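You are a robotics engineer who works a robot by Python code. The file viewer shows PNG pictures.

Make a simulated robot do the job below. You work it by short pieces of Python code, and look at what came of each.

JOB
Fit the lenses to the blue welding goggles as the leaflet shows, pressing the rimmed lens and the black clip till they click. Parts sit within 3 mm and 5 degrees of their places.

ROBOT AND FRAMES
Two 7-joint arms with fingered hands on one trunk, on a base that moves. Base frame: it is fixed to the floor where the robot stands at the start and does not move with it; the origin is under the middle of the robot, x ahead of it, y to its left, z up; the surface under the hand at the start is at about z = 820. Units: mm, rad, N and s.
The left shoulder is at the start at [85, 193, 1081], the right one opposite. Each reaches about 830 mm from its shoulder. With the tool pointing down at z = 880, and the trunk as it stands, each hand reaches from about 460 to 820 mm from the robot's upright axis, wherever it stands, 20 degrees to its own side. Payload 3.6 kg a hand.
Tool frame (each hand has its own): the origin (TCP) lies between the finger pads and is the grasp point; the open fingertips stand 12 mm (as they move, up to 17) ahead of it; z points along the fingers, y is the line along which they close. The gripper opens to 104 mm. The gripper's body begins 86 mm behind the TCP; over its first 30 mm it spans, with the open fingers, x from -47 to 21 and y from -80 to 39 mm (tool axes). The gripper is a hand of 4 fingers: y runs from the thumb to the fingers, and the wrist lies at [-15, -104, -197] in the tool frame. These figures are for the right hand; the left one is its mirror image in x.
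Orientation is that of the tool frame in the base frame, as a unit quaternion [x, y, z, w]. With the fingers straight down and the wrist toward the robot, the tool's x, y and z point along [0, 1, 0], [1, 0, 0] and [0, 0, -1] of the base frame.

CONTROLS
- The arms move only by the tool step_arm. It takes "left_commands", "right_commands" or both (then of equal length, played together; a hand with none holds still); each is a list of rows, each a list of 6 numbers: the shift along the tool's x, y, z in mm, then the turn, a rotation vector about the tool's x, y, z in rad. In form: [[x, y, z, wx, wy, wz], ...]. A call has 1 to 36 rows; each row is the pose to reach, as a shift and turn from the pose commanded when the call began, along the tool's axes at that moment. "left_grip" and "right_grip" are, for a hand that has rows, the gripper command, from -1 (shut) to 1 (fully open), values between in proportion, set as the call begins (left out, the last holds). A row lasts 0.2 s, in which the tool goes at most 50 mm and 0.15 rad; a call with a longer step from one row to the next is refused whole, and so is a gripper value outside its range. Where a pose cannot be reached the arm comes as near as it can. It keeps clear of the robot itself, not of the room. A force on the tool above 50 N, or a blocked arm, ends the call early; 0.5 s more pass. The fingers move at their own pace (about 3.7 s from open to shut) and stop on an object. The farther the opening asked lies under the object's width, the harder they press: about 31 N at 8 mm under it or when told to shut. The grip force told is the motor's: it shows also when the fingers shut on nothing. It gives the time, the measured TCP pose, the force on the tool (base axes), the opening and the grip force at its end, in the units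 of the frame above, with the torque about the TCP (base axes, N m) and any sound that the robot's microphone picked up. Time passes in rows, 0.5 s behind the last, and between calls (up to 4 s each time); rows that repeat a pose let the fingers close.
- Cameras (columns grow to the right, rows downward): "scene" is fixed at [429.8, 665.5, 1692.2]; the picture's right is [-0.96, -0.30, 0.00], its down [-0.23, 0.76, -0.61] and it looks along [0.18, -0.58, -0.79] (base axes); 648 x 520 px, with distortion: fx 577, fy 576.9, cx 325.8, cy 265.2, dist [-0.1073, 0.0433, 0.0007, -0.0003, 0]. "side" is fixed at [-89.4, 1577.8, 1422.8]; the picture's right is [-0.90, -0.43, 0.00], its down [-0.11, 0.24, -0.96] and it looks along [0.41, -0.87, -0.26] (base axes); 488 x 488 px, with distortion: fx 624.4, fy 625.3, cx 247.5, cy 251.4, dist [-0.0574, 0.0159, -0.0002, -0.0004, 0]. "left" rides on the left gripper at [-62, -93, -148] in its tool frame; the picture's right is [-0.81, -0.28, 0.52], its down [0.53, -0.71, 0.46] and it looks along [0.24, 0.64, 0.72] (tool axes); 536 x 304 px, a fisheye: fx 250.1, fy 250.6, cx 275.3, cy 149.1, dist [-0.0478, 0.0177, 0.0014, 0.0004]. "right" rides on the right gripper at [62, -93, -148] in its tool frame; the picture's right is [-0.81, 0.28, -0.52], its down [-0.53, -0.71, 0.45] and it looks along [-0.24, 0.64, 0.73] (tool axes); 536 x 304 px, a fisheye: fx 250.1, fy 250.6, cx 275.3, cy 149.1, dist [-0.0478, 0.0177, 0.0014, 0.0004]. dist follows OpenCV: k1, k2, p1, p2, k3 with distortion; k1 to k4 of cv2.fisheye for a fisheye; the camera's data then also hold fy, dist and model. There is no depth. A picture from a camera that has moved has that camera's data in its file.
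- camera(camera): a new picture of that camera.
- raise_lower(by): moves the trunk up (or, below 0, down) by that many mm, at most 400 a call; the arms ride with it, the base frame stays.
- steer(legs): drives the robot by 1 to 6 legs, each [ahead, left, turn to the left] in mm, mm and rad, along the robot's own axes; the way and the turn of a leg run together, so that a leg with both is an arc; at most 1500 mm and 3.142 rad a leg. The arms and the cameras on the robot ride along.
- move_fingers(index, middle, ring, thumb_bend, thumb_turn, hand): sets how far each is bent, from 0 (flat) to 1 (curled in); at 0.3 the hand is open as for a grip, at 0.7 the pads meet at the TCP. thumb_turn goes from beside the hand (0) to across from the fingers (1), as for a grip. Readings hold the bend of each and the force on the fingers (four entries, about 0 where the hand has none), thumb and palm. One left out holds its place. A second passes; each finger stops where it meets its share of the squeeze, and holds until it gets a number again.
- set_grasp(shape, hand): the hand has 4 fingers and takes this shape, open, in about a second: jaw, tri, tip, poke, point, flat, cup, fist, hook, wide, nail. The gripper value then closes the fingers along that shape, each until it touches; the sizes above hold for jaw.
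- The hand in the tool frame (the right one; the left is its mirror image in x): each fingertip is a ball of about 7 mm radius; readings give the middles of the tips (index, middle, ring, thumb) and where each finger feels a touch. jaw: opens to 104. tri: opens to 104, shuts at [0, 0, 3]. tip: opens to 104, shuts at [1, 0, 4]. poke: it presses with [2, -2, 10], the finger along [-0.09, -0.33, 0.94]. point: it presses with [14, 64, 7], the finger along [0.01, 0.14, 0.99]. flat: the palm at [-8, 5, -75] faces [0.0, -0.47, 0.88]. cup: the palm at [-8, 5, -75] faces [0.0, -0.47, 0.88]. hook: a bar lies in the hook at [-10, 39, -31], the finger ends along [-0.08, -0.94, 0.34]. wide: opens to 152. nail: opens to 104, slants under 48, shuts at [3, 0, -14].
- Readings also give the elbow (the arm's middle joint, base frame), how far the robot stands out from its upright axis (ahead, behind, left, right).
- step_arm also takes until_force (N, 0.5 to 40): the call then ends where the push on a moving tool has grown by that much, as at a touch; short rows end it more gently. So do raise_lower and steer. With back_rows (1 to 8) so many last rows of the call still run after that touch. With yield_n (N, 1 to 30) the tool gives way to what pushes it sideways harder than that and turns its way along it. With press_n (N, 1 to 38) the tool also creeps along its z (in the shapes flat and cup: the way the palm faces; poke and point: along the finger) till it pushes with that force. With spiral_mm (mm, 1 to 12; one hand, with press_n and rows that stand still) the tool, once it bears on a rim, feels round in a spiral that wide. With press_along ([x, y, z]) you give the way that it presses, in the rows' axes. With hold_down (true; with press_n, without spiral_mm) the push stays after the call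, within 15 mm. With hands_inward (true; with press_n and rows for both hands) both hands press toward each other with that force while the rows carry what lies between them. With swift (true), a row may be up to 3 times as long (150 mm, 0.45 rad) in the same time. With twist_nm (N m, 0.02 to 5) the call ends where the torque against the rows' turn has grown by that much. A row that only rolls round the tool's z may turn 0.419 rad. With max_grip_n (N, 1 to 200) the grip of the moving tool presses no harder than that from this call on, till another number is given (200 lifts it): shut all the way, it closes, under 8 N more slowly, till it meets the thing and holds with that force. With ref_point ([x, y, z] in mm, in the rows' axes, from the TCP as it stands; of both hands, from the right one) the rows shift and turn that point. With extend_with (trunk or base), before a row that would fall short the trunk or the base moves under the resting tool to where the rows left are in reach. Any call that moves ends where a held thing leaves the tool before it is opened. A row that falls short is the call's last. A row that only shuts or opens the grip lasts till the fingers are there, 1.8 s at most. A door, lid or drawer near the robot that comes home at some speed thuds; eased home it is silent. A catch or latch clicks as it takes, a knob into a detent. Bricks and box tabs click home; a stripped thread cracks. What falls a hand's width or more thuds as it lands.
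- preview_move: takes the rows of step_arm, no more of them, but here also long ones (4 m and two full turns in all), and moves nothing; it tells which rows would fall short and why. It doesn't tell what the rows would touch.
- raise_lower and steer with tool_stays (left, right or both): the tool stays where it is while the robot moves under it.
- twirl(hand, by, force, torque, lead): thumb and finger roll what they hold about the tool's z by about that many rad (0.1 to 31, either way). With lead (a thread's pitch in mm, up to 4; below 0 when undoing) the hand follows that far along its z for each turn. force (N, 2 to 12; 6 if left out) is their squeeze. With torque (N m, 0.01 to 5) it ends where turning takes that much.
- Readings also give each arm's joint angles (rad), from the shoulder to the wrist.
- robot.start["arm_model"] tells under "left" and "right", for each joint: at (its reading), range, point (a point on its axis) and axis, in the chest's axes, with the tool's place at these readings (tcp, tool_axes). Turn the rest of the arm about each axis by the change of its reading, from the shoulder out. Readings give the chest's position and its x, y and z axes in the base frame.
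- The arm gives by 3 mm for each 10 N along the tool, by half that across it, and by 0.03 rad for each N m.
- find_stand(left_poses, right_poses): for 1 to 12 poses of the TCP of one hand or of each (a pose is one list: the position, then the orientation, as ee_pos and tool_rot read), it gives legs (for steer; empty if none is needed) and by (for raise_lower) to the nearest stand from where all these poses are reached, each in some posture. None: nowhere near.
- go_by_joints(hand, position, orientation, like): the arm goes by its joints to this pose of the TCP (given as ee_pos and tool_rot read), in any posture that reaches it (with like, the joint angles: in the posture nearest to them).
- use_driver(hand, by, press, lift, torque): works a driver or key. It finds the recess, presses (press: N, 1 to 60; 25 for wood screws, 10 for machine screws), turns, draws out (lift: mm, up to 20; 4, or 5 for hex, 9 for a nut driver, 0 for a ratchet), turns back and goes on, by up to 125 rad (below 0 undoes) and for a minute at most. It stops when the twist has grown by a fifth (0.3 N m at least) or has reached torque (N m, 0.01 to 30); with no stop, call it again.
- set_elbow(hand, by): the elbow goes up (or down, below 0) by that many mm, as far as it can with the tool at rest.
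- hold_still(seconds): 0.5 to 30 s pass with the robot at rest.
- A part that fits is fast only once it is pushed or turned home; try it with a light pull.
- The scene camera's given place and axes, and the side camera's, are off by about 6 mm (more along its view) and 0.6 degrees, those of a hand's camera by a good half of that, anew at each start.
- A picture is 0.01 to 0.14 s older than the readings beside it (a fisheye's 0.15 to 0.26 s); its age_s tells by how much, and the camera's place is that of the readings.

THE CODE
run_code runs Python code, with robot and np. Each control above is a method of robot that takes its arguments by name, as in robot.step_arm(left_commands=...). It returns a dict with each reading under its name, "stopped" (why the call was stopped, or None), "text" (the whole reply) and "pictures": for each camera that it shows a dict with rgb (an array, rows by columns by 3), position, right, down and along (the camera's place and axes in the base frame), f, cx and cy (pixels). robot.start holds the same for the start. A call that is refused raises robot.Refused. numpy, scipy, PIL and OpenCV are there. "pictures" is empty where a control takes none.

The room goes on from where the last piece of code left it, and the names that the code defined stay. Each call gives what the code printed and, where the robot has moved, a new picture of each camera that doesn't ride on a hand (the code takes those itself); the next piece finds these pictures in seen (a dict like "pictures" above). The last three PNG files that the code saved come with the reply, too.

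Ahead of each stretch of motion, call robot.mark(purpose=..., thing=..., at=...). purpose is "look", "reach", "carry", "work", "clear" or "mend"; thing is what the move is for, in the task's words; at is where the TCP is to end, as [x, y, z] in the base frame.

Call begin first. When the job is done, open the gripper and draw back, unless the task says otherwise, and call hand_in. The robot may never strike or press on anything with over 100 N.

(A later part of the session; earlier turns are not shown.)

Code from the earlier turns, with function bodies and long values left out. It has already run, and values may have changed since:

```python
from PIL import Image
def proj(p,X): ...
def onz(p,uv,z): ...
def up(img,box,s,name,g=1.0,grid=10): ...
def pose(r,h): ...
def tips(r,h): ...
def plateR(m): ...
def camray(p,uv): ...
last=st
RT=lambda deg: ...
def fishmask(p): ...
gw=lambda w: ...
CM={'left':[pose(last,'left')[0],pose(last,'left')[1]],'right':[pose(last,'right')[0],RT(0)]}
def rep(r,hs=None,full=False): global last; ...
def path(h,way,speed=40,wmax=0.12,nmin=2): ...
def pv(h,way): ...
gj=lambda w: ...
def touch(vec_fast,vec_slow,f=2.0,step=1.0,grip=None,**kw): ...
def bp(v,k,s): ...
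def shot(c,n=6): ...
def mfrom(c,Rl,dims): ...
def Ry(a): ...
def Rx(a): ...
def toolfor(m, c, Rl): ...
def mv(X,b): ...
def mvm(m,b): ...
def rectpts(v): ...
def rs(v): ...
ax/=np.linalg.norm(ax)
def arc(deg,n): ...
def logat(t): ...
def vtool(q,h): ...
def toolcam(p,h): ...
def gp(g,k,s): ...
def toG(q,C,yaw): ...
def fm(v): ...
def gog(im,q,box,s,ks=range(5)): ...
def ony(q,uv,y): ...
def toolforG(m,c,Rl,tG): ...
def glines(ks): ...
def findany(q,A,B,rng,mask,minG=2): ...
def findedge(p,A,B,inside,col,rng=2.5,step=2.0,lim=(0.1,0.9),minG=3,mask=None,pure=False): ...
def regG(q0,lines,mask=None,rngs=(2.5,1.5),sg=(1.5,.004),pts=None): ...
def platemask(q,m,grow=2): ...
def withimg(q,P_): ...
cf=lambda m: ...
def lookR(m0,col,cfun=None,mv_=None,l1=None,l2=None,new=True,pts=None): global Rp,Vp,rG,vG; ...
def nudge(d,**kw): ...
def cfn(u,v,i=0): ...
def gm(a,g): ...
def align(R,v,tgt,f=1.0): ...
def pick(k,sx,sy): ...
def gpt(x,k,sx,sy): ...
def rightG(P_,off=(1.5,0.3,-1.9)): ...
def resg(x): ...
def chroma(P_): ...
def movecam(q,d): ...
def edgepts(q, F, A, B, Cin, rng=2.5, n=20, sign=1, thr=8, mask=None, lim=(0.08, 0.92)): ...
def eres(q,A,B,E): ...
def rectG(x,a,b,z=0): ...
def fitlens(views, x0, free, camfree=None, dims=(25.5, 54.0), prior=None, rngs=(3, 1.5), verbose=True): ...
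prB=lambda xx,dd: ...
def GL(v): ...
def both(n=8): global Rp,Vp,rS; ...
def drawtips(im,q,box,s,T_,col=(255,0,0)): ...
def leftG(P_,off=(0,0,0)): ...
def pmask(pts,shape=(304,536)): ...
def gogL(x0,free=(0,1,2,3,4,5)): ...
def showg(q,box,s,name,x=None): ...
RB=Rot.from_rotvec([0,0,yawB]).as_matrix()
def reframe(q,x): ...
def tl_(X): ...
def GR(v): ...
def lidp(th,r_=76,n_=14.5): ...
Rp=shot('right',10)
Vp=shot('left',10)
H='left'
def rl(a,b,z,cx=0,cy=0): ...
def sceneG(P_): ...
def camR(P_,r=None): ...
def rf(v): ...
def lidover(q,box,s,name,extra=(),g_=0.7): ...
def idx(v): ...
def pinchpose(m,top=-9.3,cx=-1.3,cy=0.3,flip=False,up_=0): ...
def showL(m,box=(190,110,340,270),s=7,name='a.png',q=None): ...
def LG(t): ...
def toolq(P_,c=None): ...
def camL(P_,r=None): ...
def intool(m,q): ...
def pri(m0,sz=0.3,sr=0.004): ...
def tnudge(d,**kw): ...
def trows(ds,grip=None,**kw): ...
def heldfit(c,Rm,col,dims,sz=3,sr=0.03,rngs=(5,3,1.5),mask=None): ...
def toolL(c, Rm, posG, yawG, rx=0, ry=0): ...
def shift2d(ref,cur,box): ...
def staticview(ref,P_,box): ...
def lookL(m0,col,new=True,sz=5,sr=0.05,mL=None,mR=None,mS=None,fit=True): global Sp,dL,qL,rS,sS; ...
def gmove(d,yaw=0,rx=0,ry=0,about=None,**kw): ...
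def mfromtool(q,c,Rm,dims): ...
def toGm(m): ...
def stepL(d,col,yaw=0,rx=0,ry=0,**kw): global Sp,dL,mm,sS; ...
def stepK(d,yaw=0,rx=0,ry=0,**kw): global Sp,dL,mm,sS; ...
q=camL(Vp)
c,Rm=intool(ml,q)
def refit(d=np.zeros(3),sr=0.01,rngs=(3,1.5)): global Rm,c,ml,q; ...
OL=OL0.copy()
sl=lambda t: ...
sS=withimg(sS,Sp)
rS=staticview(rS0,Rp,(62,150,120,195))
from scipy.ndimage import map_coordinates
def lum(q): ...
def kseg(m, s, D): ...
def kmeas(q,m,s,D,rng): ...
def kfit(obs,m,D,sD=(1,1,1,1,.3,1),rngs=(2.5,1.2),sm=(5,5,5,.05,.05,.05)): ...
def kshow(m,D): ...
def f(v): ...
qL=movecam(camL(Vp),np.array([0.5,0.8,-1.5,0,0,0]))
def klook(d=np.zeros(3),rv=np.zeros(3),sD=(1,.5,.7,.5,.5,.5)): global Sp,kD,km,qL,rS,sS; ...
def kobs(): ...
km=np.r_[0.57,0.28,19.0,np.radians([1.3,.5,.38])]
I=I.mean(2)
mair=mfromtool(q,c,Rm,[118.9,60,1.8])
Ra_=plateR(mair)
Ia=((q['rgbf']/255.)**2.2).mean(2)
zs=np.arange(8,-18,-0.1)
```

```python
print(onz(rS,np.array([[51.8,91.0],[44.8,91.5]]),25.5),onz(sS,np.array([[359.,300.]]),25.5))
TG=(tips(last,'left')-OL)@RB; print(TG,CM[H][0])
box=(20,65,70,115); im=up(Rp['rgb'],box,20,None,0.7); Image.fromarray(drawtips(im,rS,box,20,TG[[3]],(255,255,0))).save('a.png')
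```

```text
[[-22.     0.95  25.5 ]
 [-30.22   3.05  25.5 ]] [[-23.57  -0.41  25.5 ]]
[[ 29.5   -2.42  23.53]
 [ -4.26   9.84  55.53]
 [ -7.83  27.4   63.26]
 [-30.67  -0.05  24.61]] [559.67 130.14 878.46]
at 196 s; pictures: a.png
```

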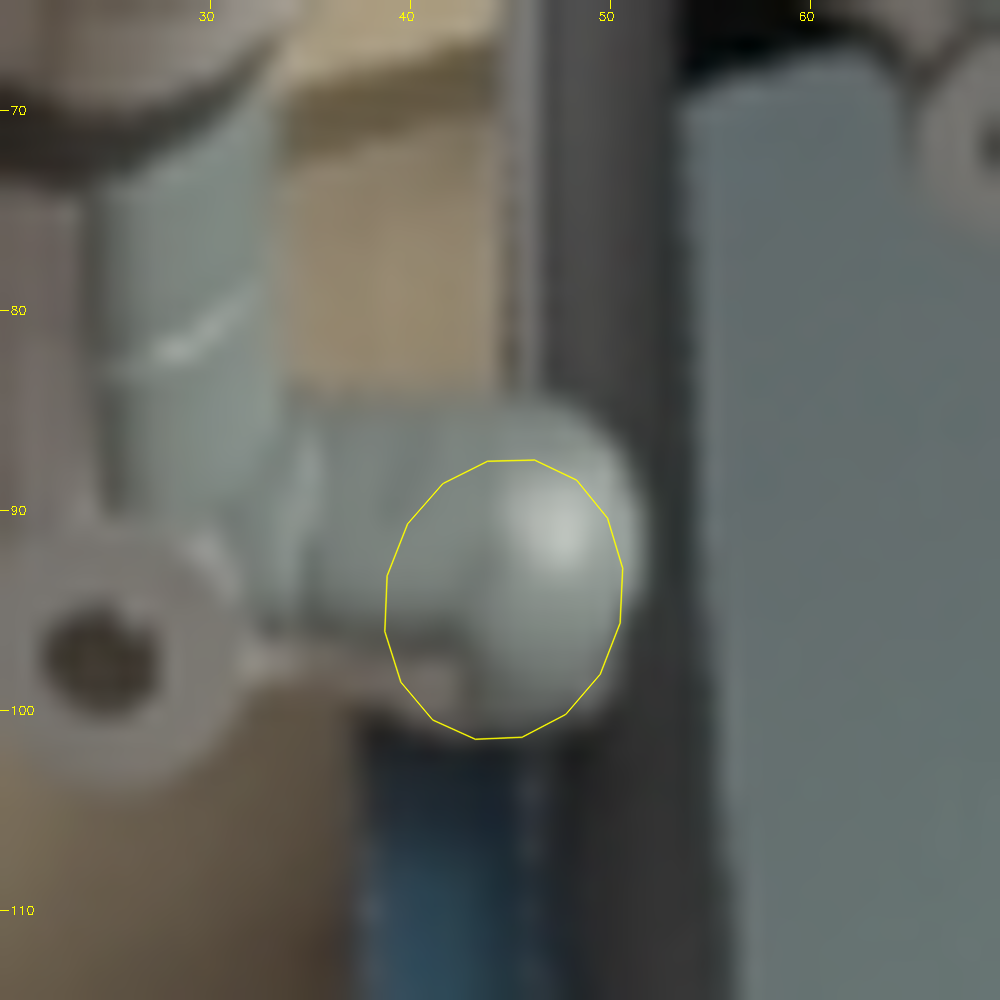

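```python
km1=km.copy(); Vp1=Vp
robot.mark(purpose='work',thing='black clip',at=[555.3,130.2,884.])
p0,R0=CM[H]
pts=[RB@np.array(v) for v in [(0,0,4),(0,0,8),(-1.2,0,10.3),(-3.2,0,10.3),(-3.7,0,8.6),(-3.9,0,7),(-4.2,0,5.6),(-4.4,0,4.6),(-4.4,0,4.6),(-4.4,0,4.6)]]
r=robot.step_arm(left_commands=[np.r_[p@R0,0,0,0].tolist() for p in pts])
CM[H][0]=pose(r,H)[0] if r['stopped'] else p0+pts[-1]; rep(r)
klook()
Dp=shot('side',8); up(Dp['rgb'],(225,260,295,325),14,'c.png',0.6)
def wall():
    I=((Vp['rgbf']/255.)**2.2).mean(2); zs=np.arange(22,-10,-0.1)
    for y in (-24,-30,-42):
        P=np.c_[np.full_like(zs,20.5),np.full_like(zs,y),zs]; uv=proj(qL,P); v=map_coordinates(I,uv.T[::-1],order=3); g=v[8:]-v[:-8]; zz=zs[4:-4]
        print(y,[(float(round(zz[i],1)),float(round(g[i],3))) for i in range(1,len(g)-1) if abs(g[i])>0.02 and abs(g[i])>=abs(g[i-1]) and abs(g[i])>abs(g[i+1])])
wall()
```

```text
left t 198.0 stop None pos [556.2 130.8 887.3] yaw -3.29 z [0.015, -0.068, -0.998] F [-0.3, 0.5, 5.9] w 45.1 g 0.0 ff [6.2, 0.1, 0.0, 0.0, 1.7, 0.0]
  tips [[-1.0, 30.0, -13.8], [8.1, -3.7, -46.9], [25.0, -7.7, -55.8], [-0.6, -30.2, -15.7]] bend [0.61, 0.93, 0.95, 0.4, 1.0] j [1.778, 0.822, -1.107, 2.03, 0.867, -1.449, 1.049]
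   {'left_mean force': [-0.45, 0.1, 4.74], 'left_touch': [[-5.7, 28.0, -6.1], None, None, [2.3, -25.3, -7.4]], 'right_mean force': [0.04, 0.41, 0.08]}
static shift [-0.44 -0.03]
clip [ 0.15 -0.36 16.94] [-1.18  0.01 -0.2 ] D [ 96.47  41.04 118.26  59.     3.29   6.91] sd [0.1  0.75 0.16] [1.38 0.51 0.18]
[(('i', '-x', 't'), 33, 0.29), (('i', '-y', 't'), 21, -0.0), (('i', '+x', 'b'), 26, -0.11), (('o', '-y', 'f'), 27, -0.08), (('i', '+y', 't'), 8, 0.05), (('i', '-x', 't'), 17, -0.28), (('i', '+x', 'b'), 6, 0.03), (('o', '+y', 'f'), 19, 0.01)]
-24 [(16.8, -0.067), (7.3, 0.028), (-2.2, 0.102)]
-30 [(16.6, -0.079), (7.4, 0.029), (-2.0, 0.058)]
-42 [(16.5, -0.087), (7.0, 0.029), (-2.2, 0.103)]
at 198 s; pictures: scene, side, a.png, b.png, c.png
```

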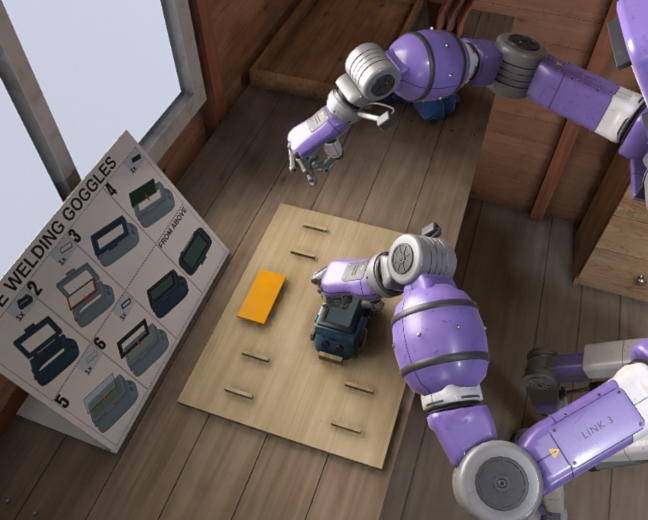

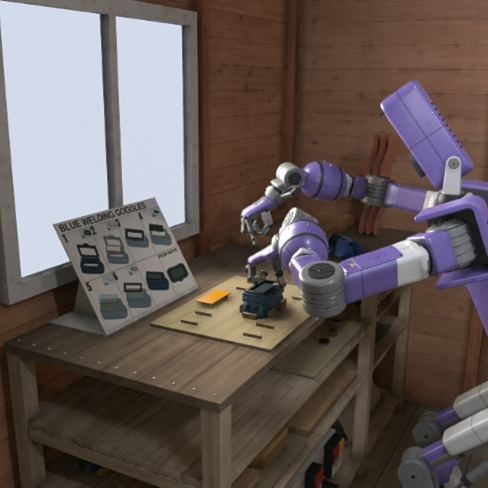

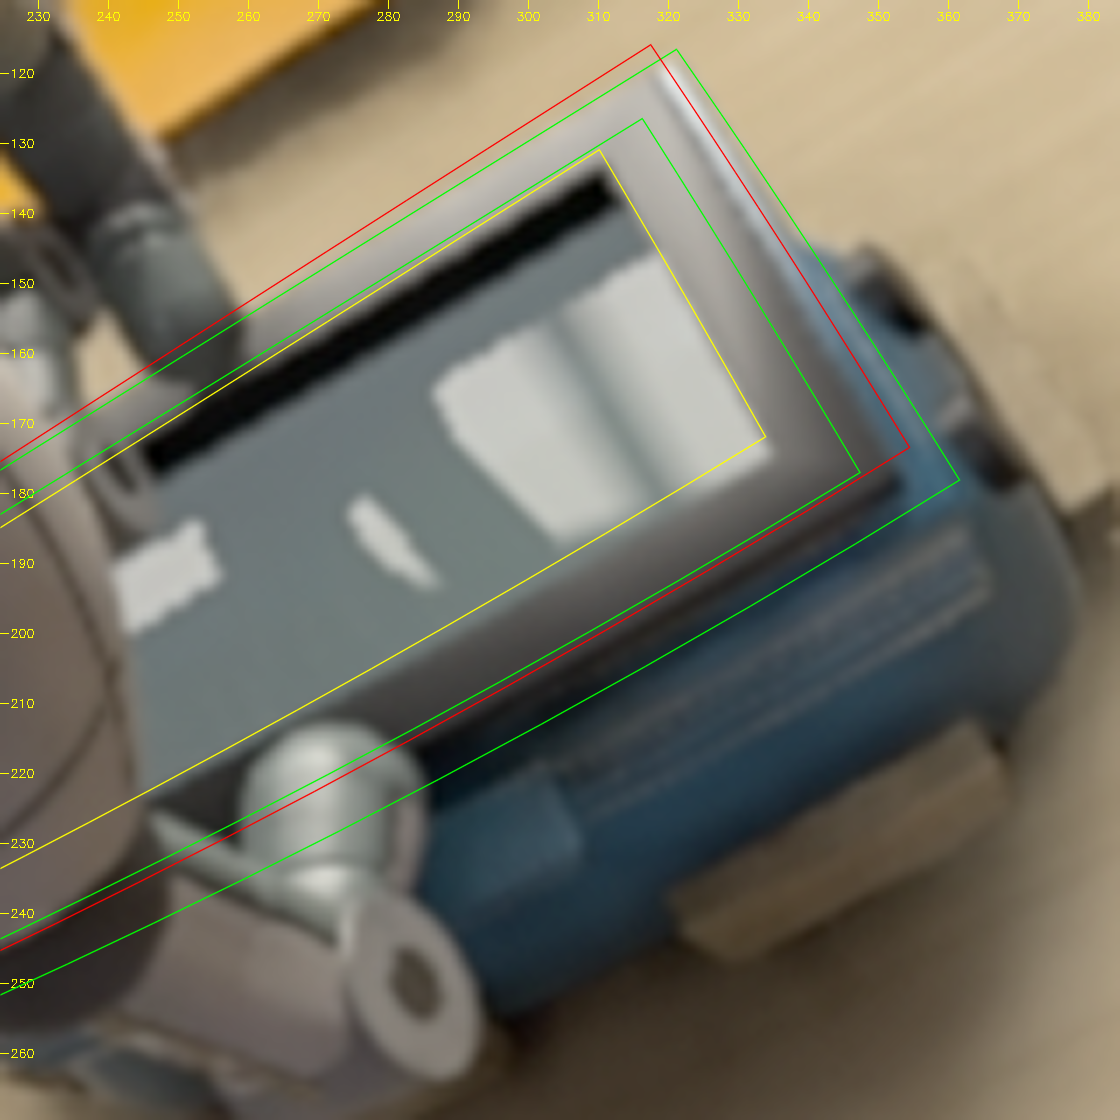

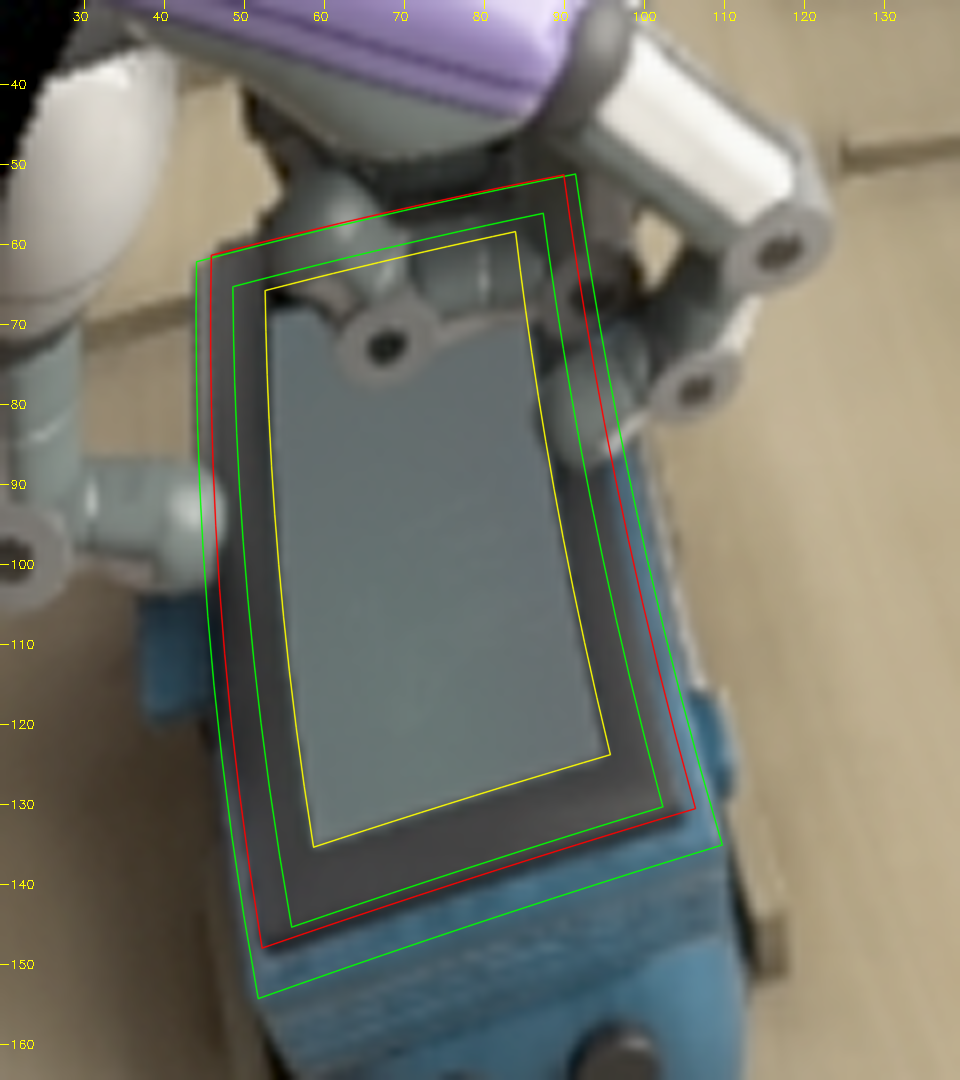

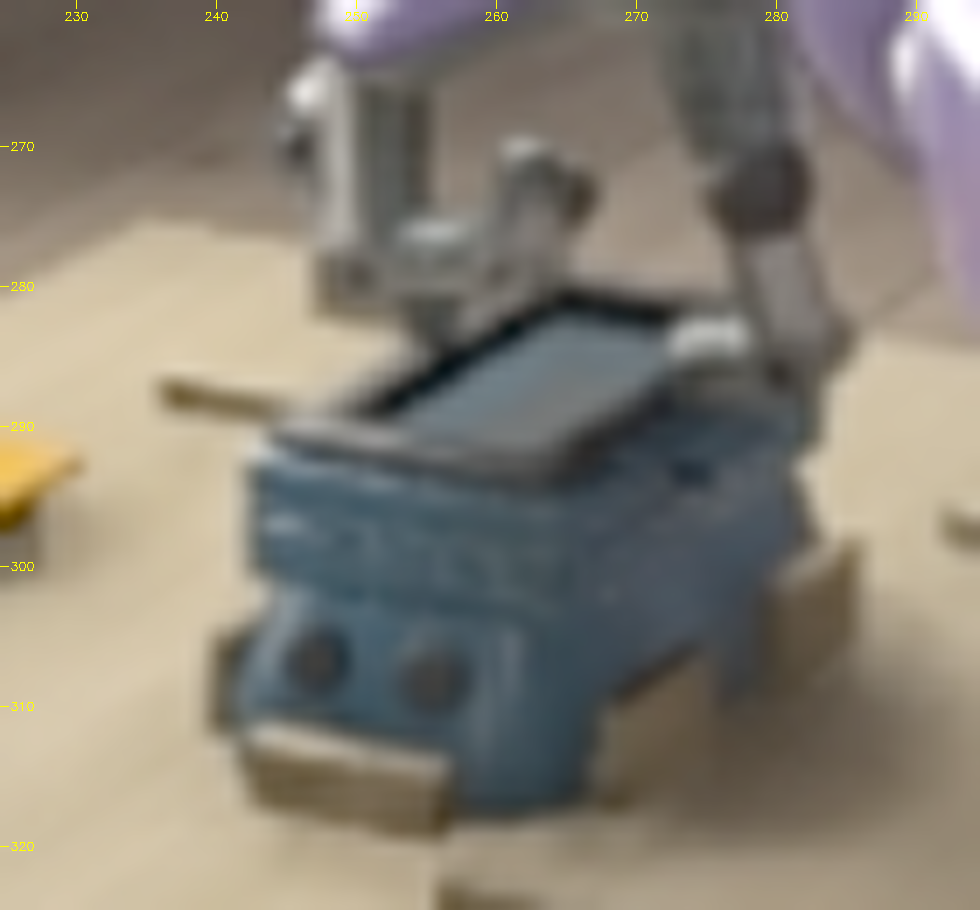

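```python
gmove([0,0,-0.8],ry=-3.5,about=np.array([1,-25,-11.]),speed=1,hold=2)
klook(); wall()
Dp=shot('side',8); up(Dp['rgb'],(225,260,295,325),14,'c.png',0.6);
print(onz(rS,np.array([[48.,92.0]]),25.5))
```

```text
left t 199.3 stop None pos [556.1 130.5 886.8] yaw -3.12 z [0.066, -0.067, -0.996] F [0.4, 1.1, 2.8] w 45.2 g 0.0 ff [2.2, 0.1, 0.0, 0.1, 0.4, 0.0]
  tips [[-1.1, 29.1, -12.8], [8.1, -3.7, -46.9], [25.0, -7.7, -55.8], [-0.6, -30.2, -15.7]] bend [0.61, 0.93, 0.95, 0.4, 1.0] j [1.759, 0.838, -1.11, 2.072, 0.806, -1.429, 1.077]
   {'left_mean force': [0.03, 0.45, 3.01], 'left_touch': [[-4.6, 26.8, -6.3], None, None, [-0.2, -24.0, -10.5]], 'right_mean force': [0.02, -0.24, 0.17]}
static shift [-0.54  0.03]
clip [ 0.16 -0.59 16.93] [-1.59 -0.22 -0.29] D [ 96.46  41.02 118.26  59.     3.28   6.91] sd [0.1  0.71 0.16] [1.31 0.51 0.18]
[(('i', '-x', 't'), 33, 0.26), (('i', '-y', 't'), 21, -0.01), (('i', '+x', 'b'), 23, -0.12), (('o', '-y', 'f'), 28, -0.05), (('i', '+y', 't'), 8, 0.05), (('i', '-x', 't'), 17, -0.31), (('i', '+x', 'b'), 7, 0.05), (('o', '+y', 'f'), 19, 0.06)]
-24 [(16.6, -0.072), (7.0, 0.026), (-2.7, 0.096)]
-30 [(21.1, -0.023), (16.4, -0.092), (6.9, 0.026), (-2.3, 0.056)]
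-42 [(16.3, -0.099), (6.6, 0.029), (-3.3, 0.101)]
[[-25.86   0.98  25.5 ]]
at 199 s; pictures: scene, side, a.png, b.png, c.png
```

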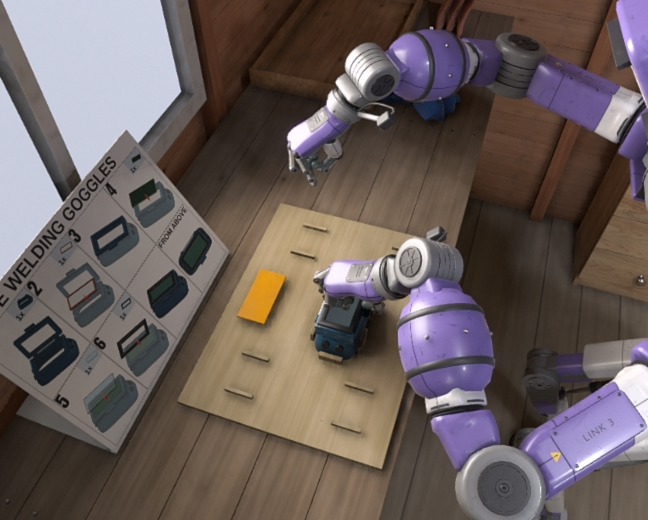

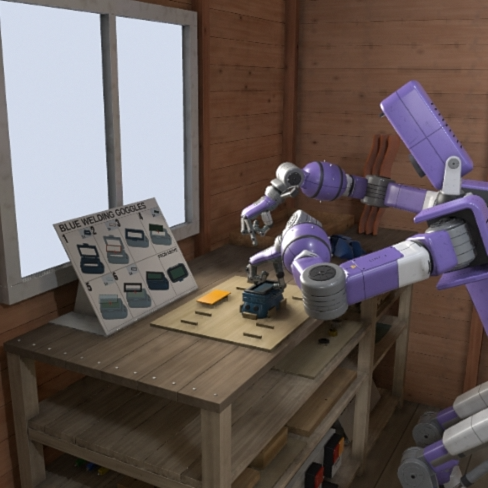

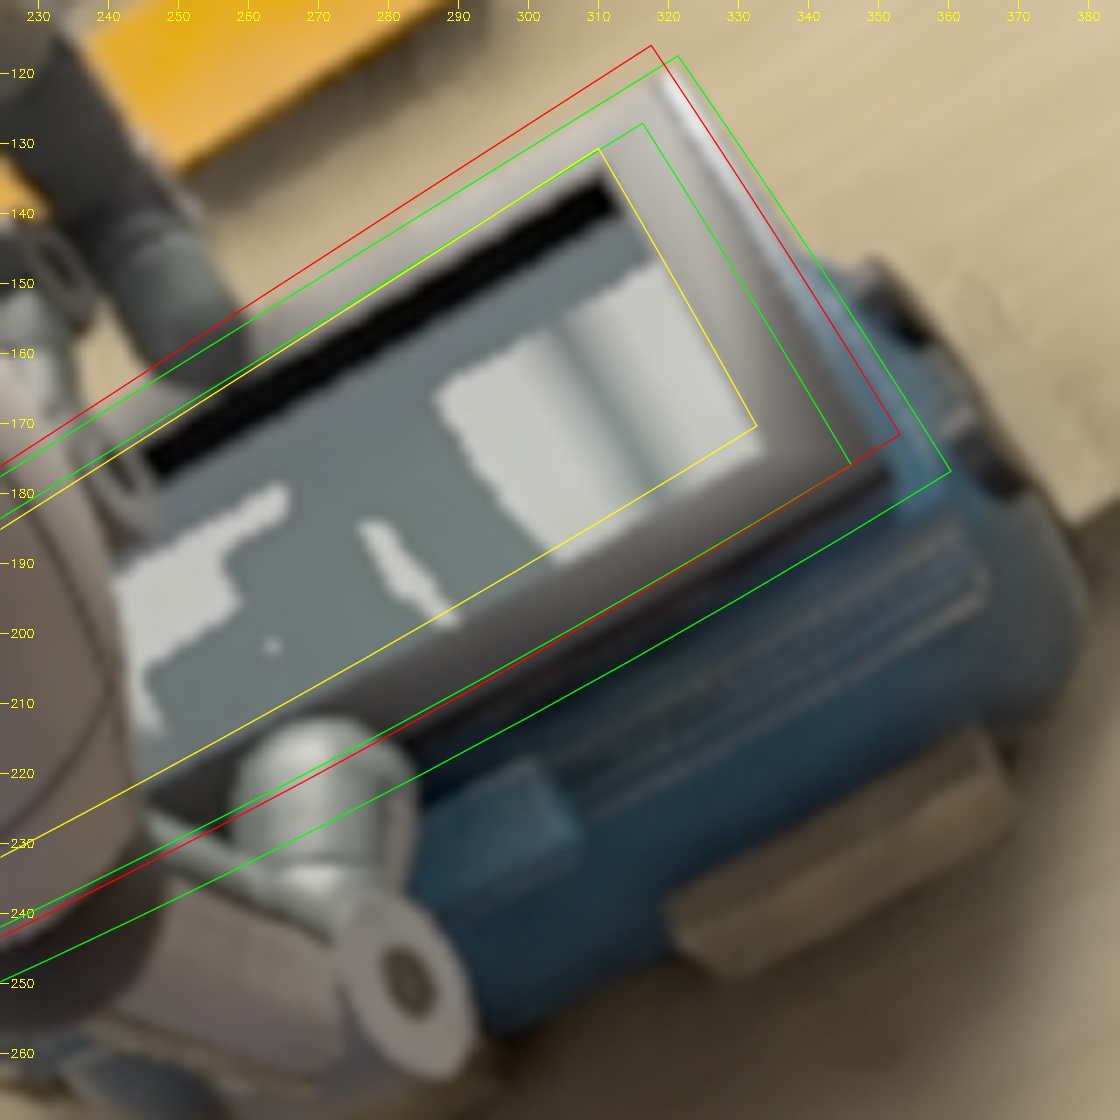

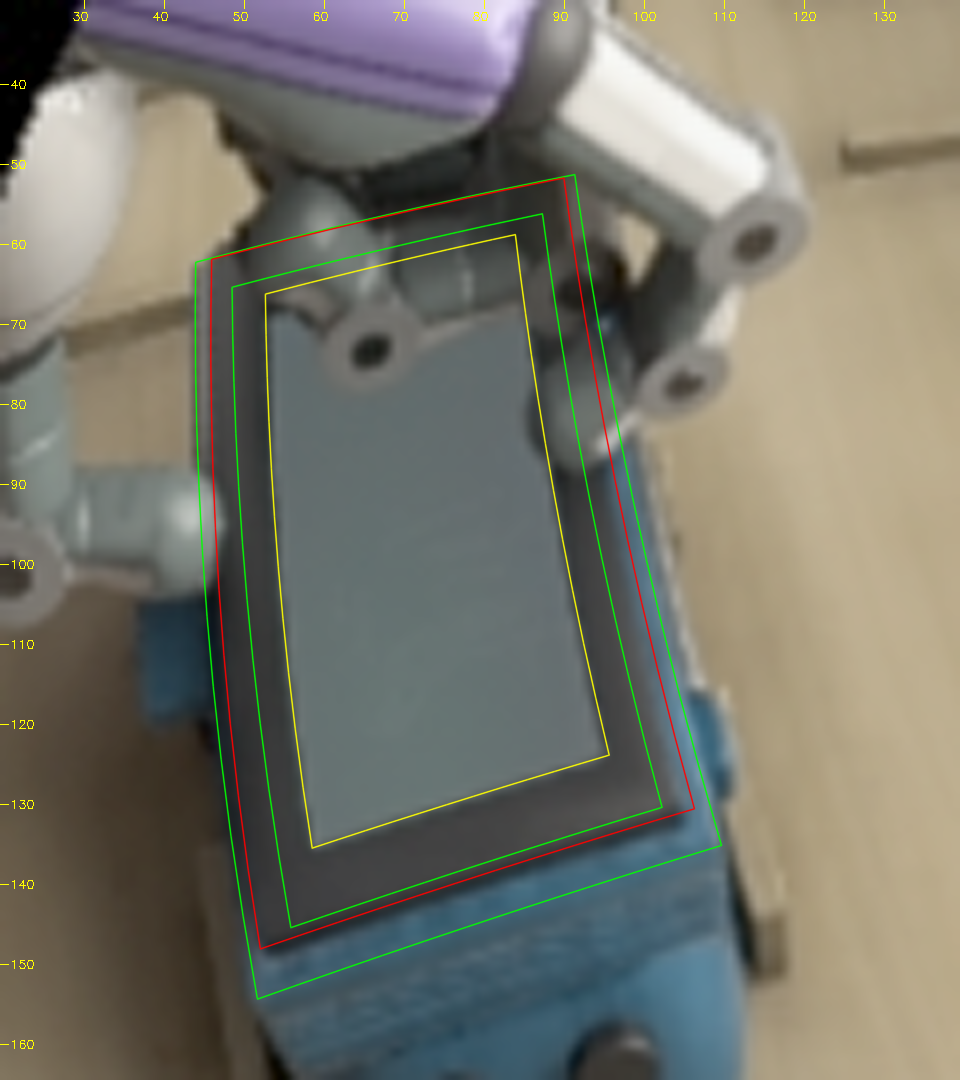

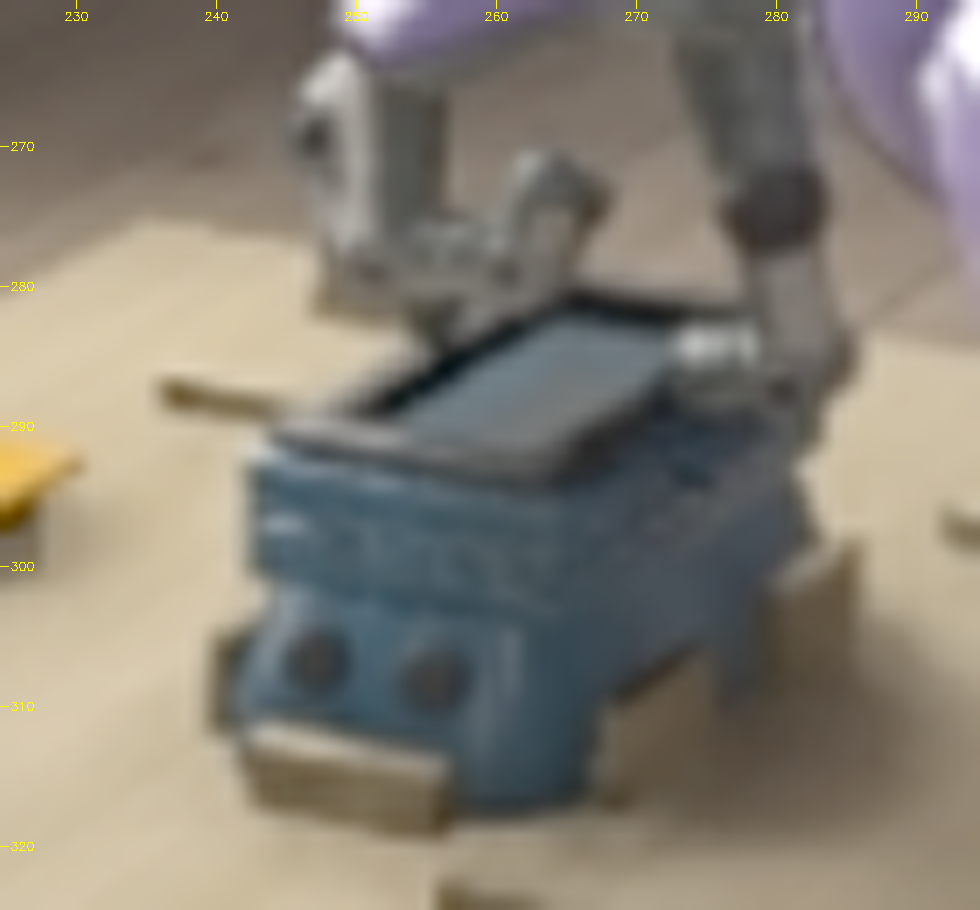

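```python
robot.mark(purpose='clear',thing='black clip',at=[545.,150.,935.])
p0,R0=CM[H]
pts=[RB@np.array(v) for v in [(-1.2,0,1.2),(-2.6,0,2.6),(-3.5,0,5),(-4,0,10),(-5,3,22),(-8,12,40),(-10,20,52)]]
r=robot.step_arm(left_commands=[np.r_[p@R0,0,0,0].tolist() for p in pts])
CM[H][0]=pose(r,H)[0] if r['stopped'] else p0+pts[-1]; rep(r)
km=km1.copy(); klook()
Dp=shot('side',8); up(Dp['rgb'],(225,260,295,325),14,'a.png',0.6);
```

```text
left t 201.1 stop None pos [545.7 149.9 937.1] yaw -3.28 z [0.066, -0.067, -0.996] F [-0.9, -0.2, -0.1] w 45.1 g 0.1 ff [0.0, 0.0, 0.1, 0.0, 0.1, 0.0]
  tips [[-1.2, 30.0, -14.6], [8.1, -3.7, -46.9], [25.0, -7.7, -55.8], [-1.9, -31.1, -15.5]] bend [0.61, 0.93, 0.95, 0.4, 1.0] j [1.855, 0.897, -1.052, 2.107, 0.949, -1.492, 1.037]
static shift [-0.62  0.12]
clip [ 0.09  0.64 16.99] [ 0.6  -0.36 -0.17] D [ 96.47  41.01 118.25  59.     3.28   6.91] sd [0.1  0.14 0.14] [0.23 0.51 0.16]
[(('i', '-x', 't'), 33, 0.29), (('i', '-y', 't'), 21, -0.07), (('i', '+x', 'b'), 27, -0.0), (('o', '+y', 't'), 4, 0.18), (('i', '+y', 't'), 3, -0.84), (('o', '-y', 'f'), 27, 0.0), (('i', '+y', 't'), 8, 0.06), (('i', '-x', 't'), 17, -0.31), (('i', '+x', 'b'), 6, -0.06), (('o', '+y', 'f'), 19, 0.01)]
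at 201 s; pictures: scene, side, b.png, c.png, a.png
```

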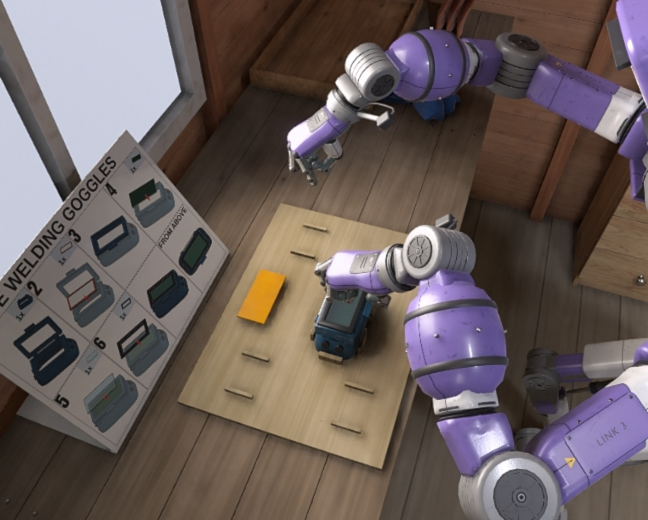

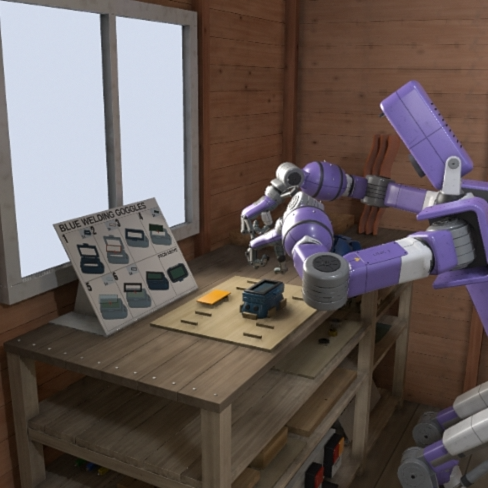

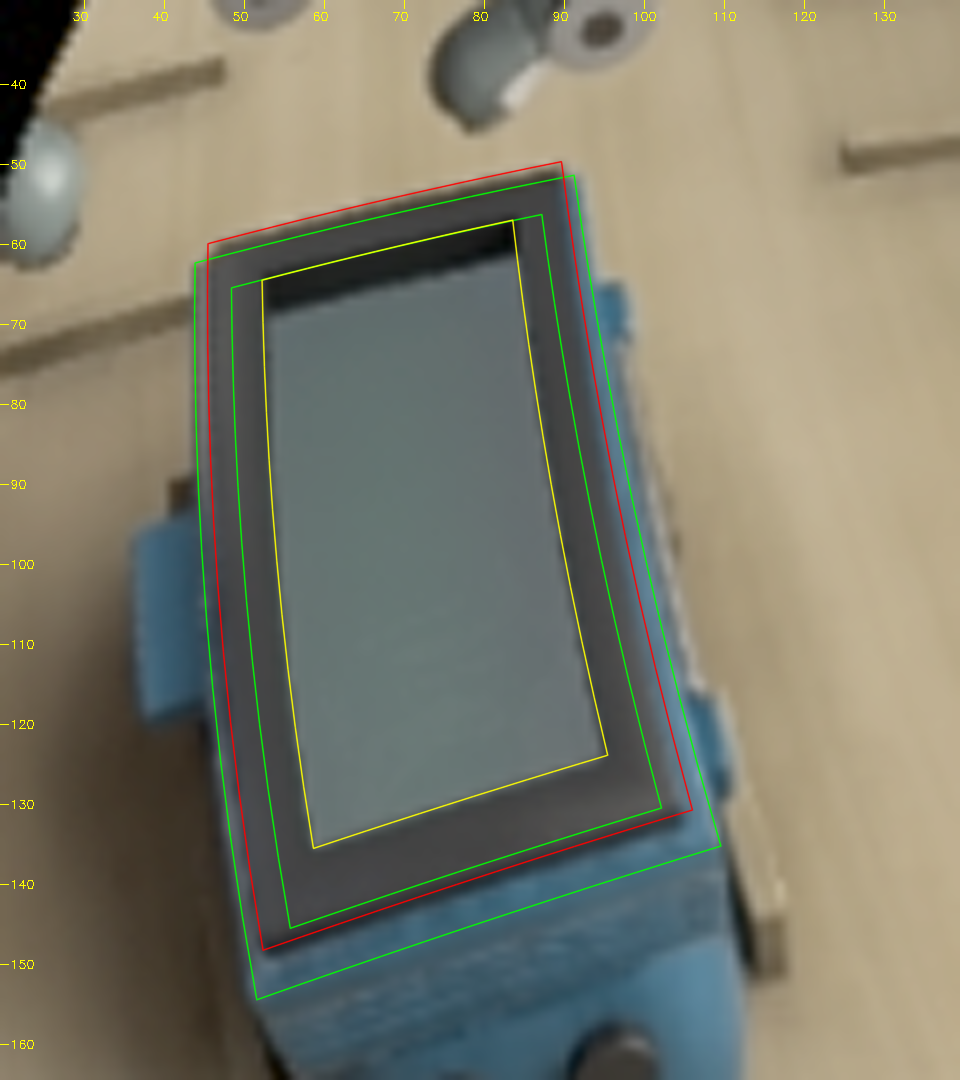

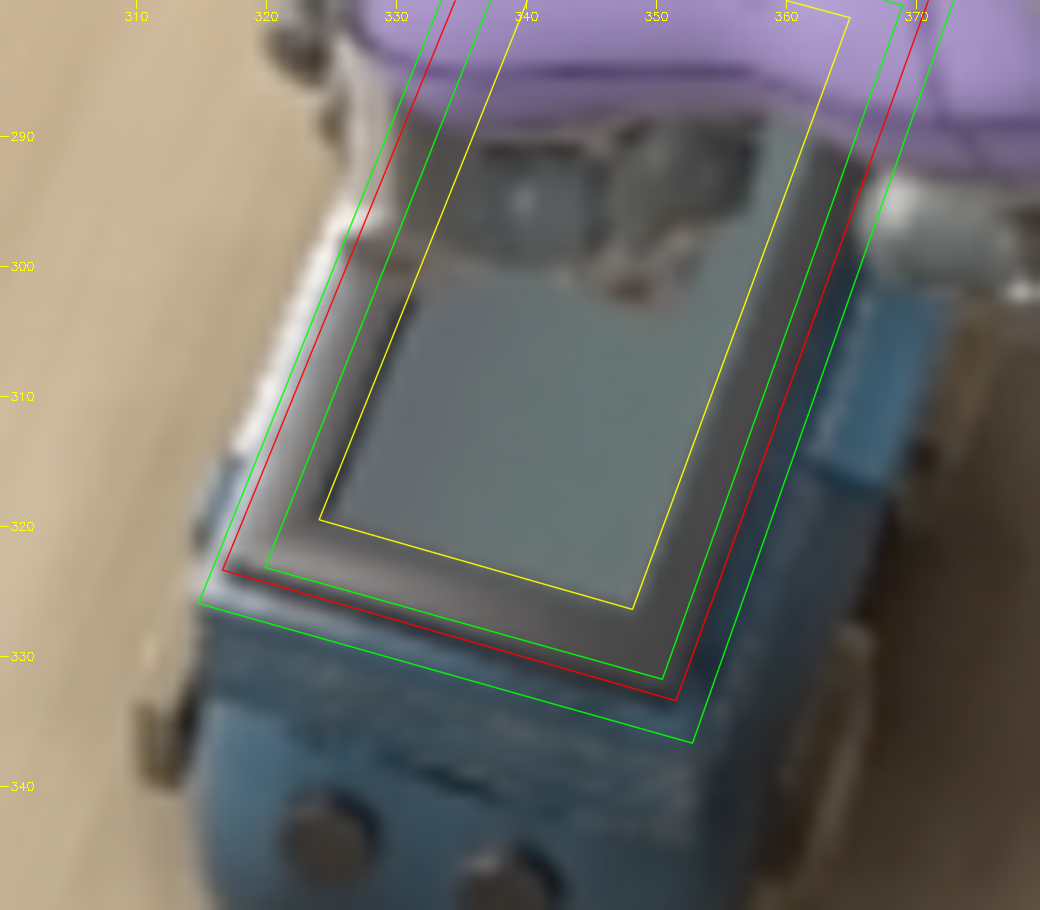

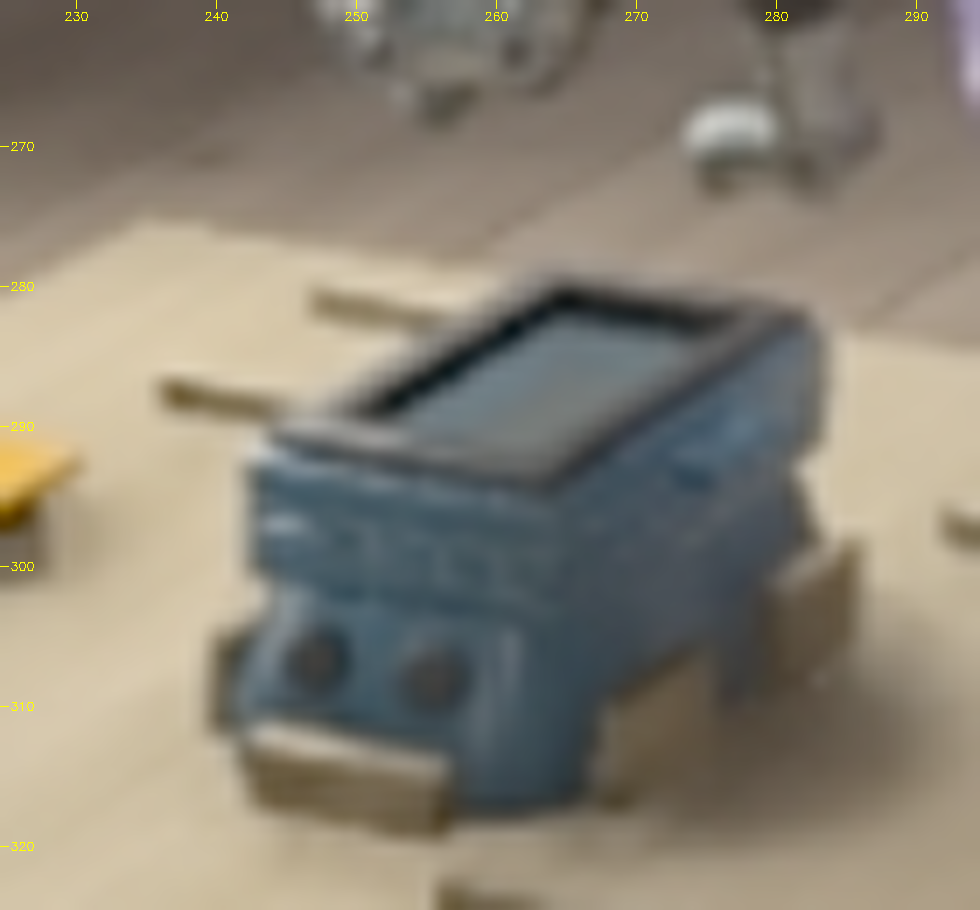

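```python
robot.mark(purpose='clear',thing='blue welding goggles',at=[520.,300.,1040.])
pl,Rl=CM['left']; pr,Rr_=CM['right']; print(pr)
rl=path('left',[(pl+[0,15,40],Rl),(np.array([520,300,1040.]),RT(0))],speed=35)
n=len(rl); k=np.arange(n)+.5; vel=np.minimum(1,np.minimum(k/2.5,((n-k)/3)**1.3)); u=np.cumsum(vel)/vel.sum()
dr=(np.array([590,-150,1040.])-pr)@Rr_
rr=[np.r_[dr*t,0,0,0].tolist() for t in u]
t=robot.preview_move(left_commands=rl,right_commands=rr)['text']; print(n,t)
if 'every row is in reach' in t:
    r=robot.step_arm(left_commands=rl,right_commands=rr,left_grip=1,right_grip=1,max_grip_n=200); rep(r,['left','right'])
    Sp=shot('scene',8); up(Sp['rgb'],(280,245,410,385),8,'a.png',0.7)
    a=robot.start['pictures']['scene']['rgb']; Image.fromarray(np.hstack([up(a,(160,180,470,490),2,None,0.8,0),up(Sp['rgb'],(160,180,470,490),2,None,0.8,0)])).save('b.png')
```

```text
[677. -60. 958.]
8 every row is in reach
left fingertips at the last pose, as now bent (base frame): [[551.0, 299.0, 1055.0], [517.0, 308.0, 1088.0], [514.0, 325.0, 1097.0], [490.0, 298.0, 1056.0]]
right fingertips at the last pose, as now bent (base frame): [[589.0, -149.0, 1036.0], [591.0, -160.0, 1086.0], [598.0, -175.0, 1094.0], [584.0, -147.0, 1080.0]]
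left t 203.1 stop None pos [ 521.1  299.3 1038.2] yaw -0.00 z [-0.003, -0.003, -1.0] F [-0.6, 0.4, -0.2] w 98.3 g 0.1 ff [0.0, 0.0, 0.1, 0.1, 0.1, 0.0]
  tips [[-0.9, 58.0, 1.4], [8.1, -3.7, -46.9], [25.0, -7.7, -55.8], [0.0, -60.1, 2.0]] bend [0.31, 0.93, 0.95, 0.3, 0.97] j [2.016, 1.166, -0.864, 1.944, 1.299, -1.639, 0.667]
right t 203.1 stop None pos [ 589.  -150.2 1040.7] yaw 33.18 z [0.006, 0.003, -1.0] F [0.3, -0.8, 0.8] w 0.1 g 0.0 ff [0.0, 0.0, 0.0, 0.1, 0.0, 0.0]
  tips [[2.2, -0.1, 3.5], [-9.0, -3.9, -46.7], [-25.4, -7.1, -54.9], [6.0, -2.8, -40.4]] bend [0.71, 0.93, 0.95, 1.0, 1.0] j [2.321, 0.826, -1.307, 1.641, -1.597, 1.314, -2.873]
at 203 s; pictures: scene, side, a.png, b.png
```

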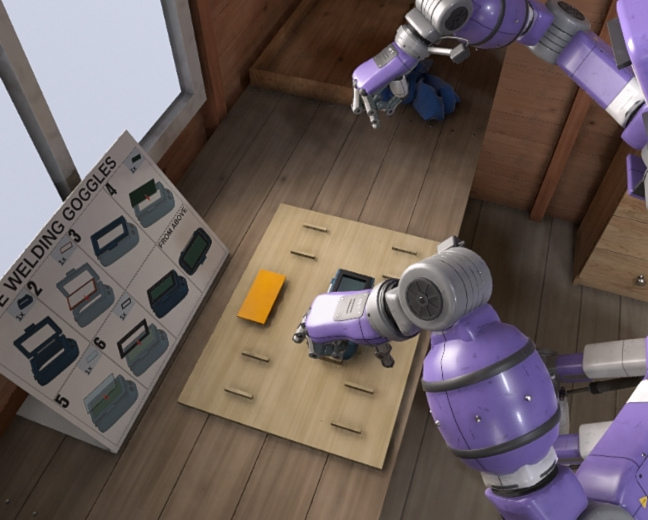

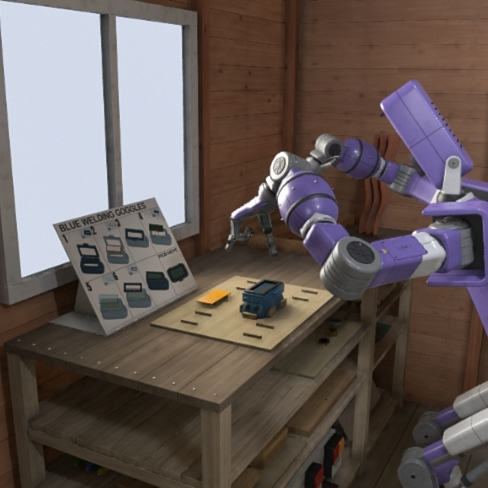

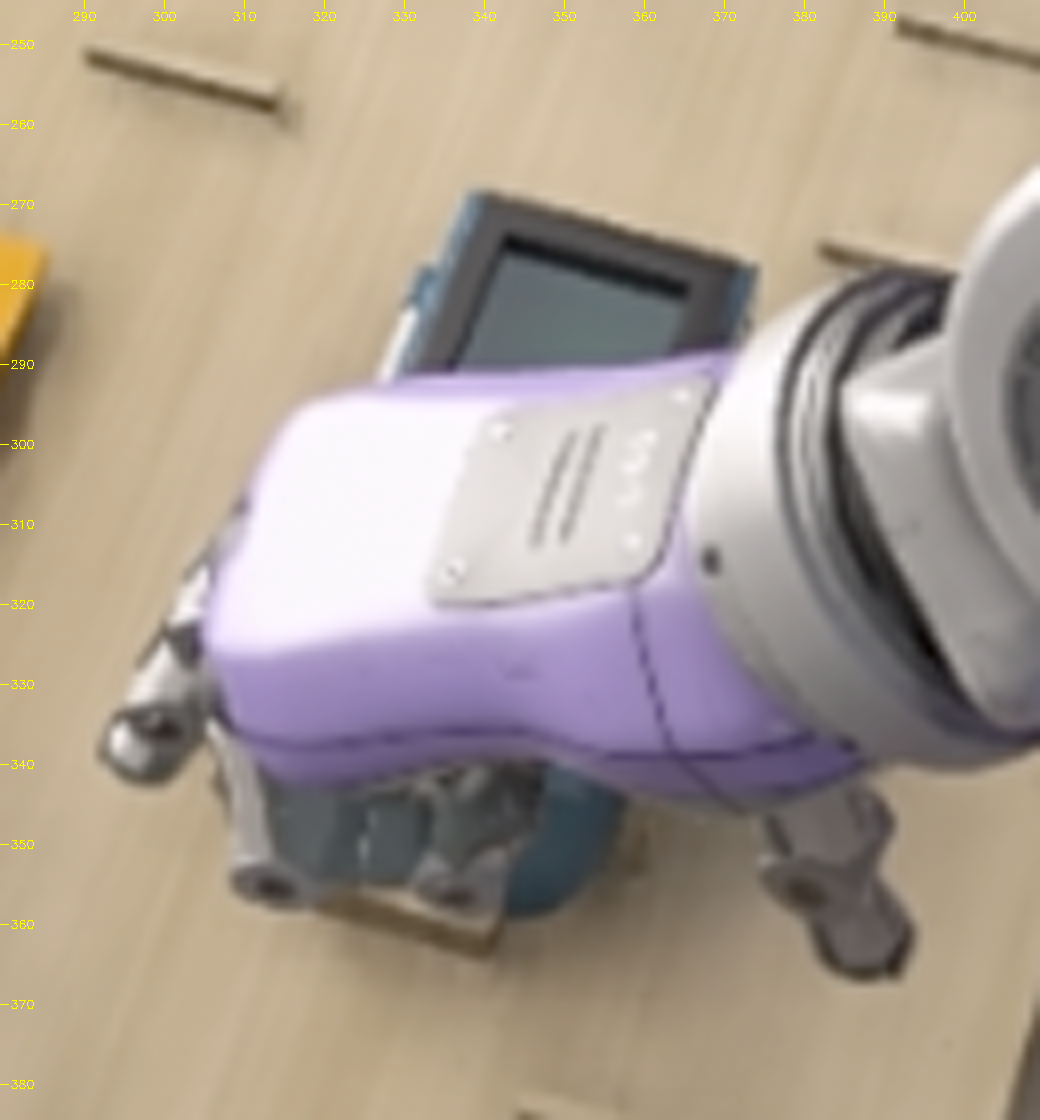

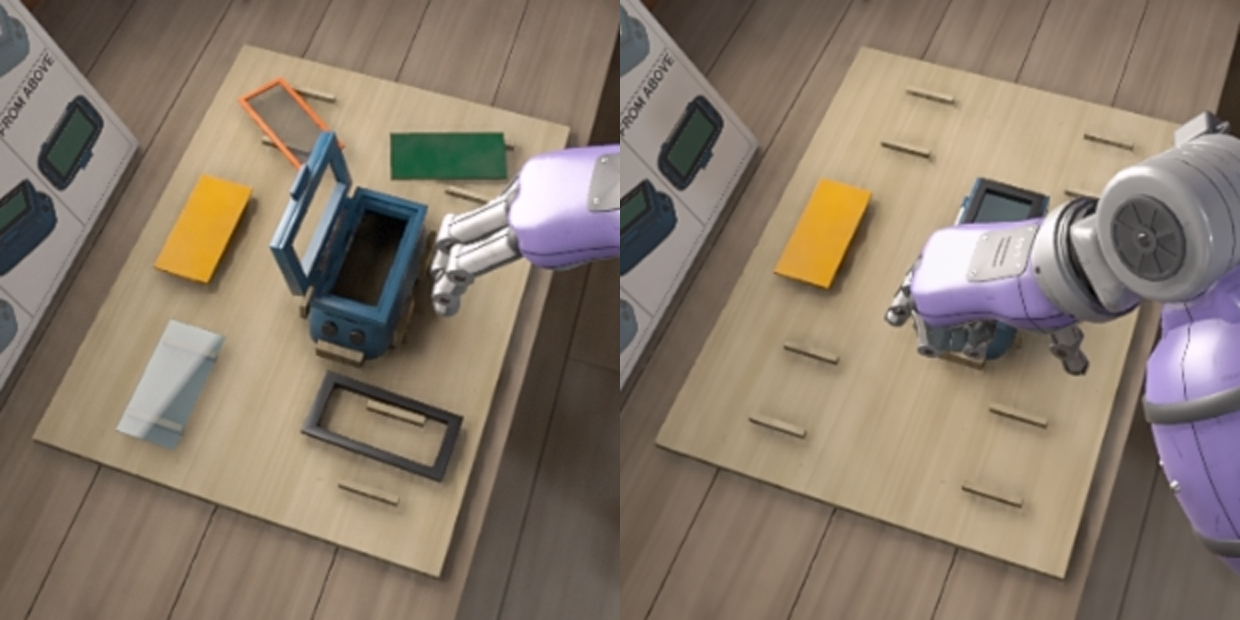

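```python
robot.mark(purpose='clear',thing='blue welding goggles',at=[590.,-150.,1040.])
r=robot.set_grasp(shape='jaw',hand='right'); rep(r,['right'])
Dp=shot('side',8); up(Dp['rgb'],(225,260,295,325),14,'a.png',0.6)
Rp=shot('right',4); Vp=shot('left',4); Image.fromarray(np.vstack([Rp['rgb'],Vp['rgb']])).resize((1072,1216)).save('b.png')
```

```text
right t 204.0 stop None pos [ 589.2 -150.1 1040.4] yaw 33.18 z [0.005, 0.004, -1.0] F [0.5, -0.9, -0.2] w 96.8 g 0.1 ff [0.0, 0.1, 0.0, 0.0, 0.1, 0.0]
  tips [[5.8, 53.6, 3.4], [-10.7, 53.9, 5.2], [-27.4, 51.4, 1.6], [1.2, -57.5, 2.0]] bend [0.33, 0.34, 0.36, 0.33, 1.0] j [2.321, 0.824, -1.307, 1.639, -1.597, 1.316, -2.875]
at 204 s; pictures: scene, side, a.png, b.png
```

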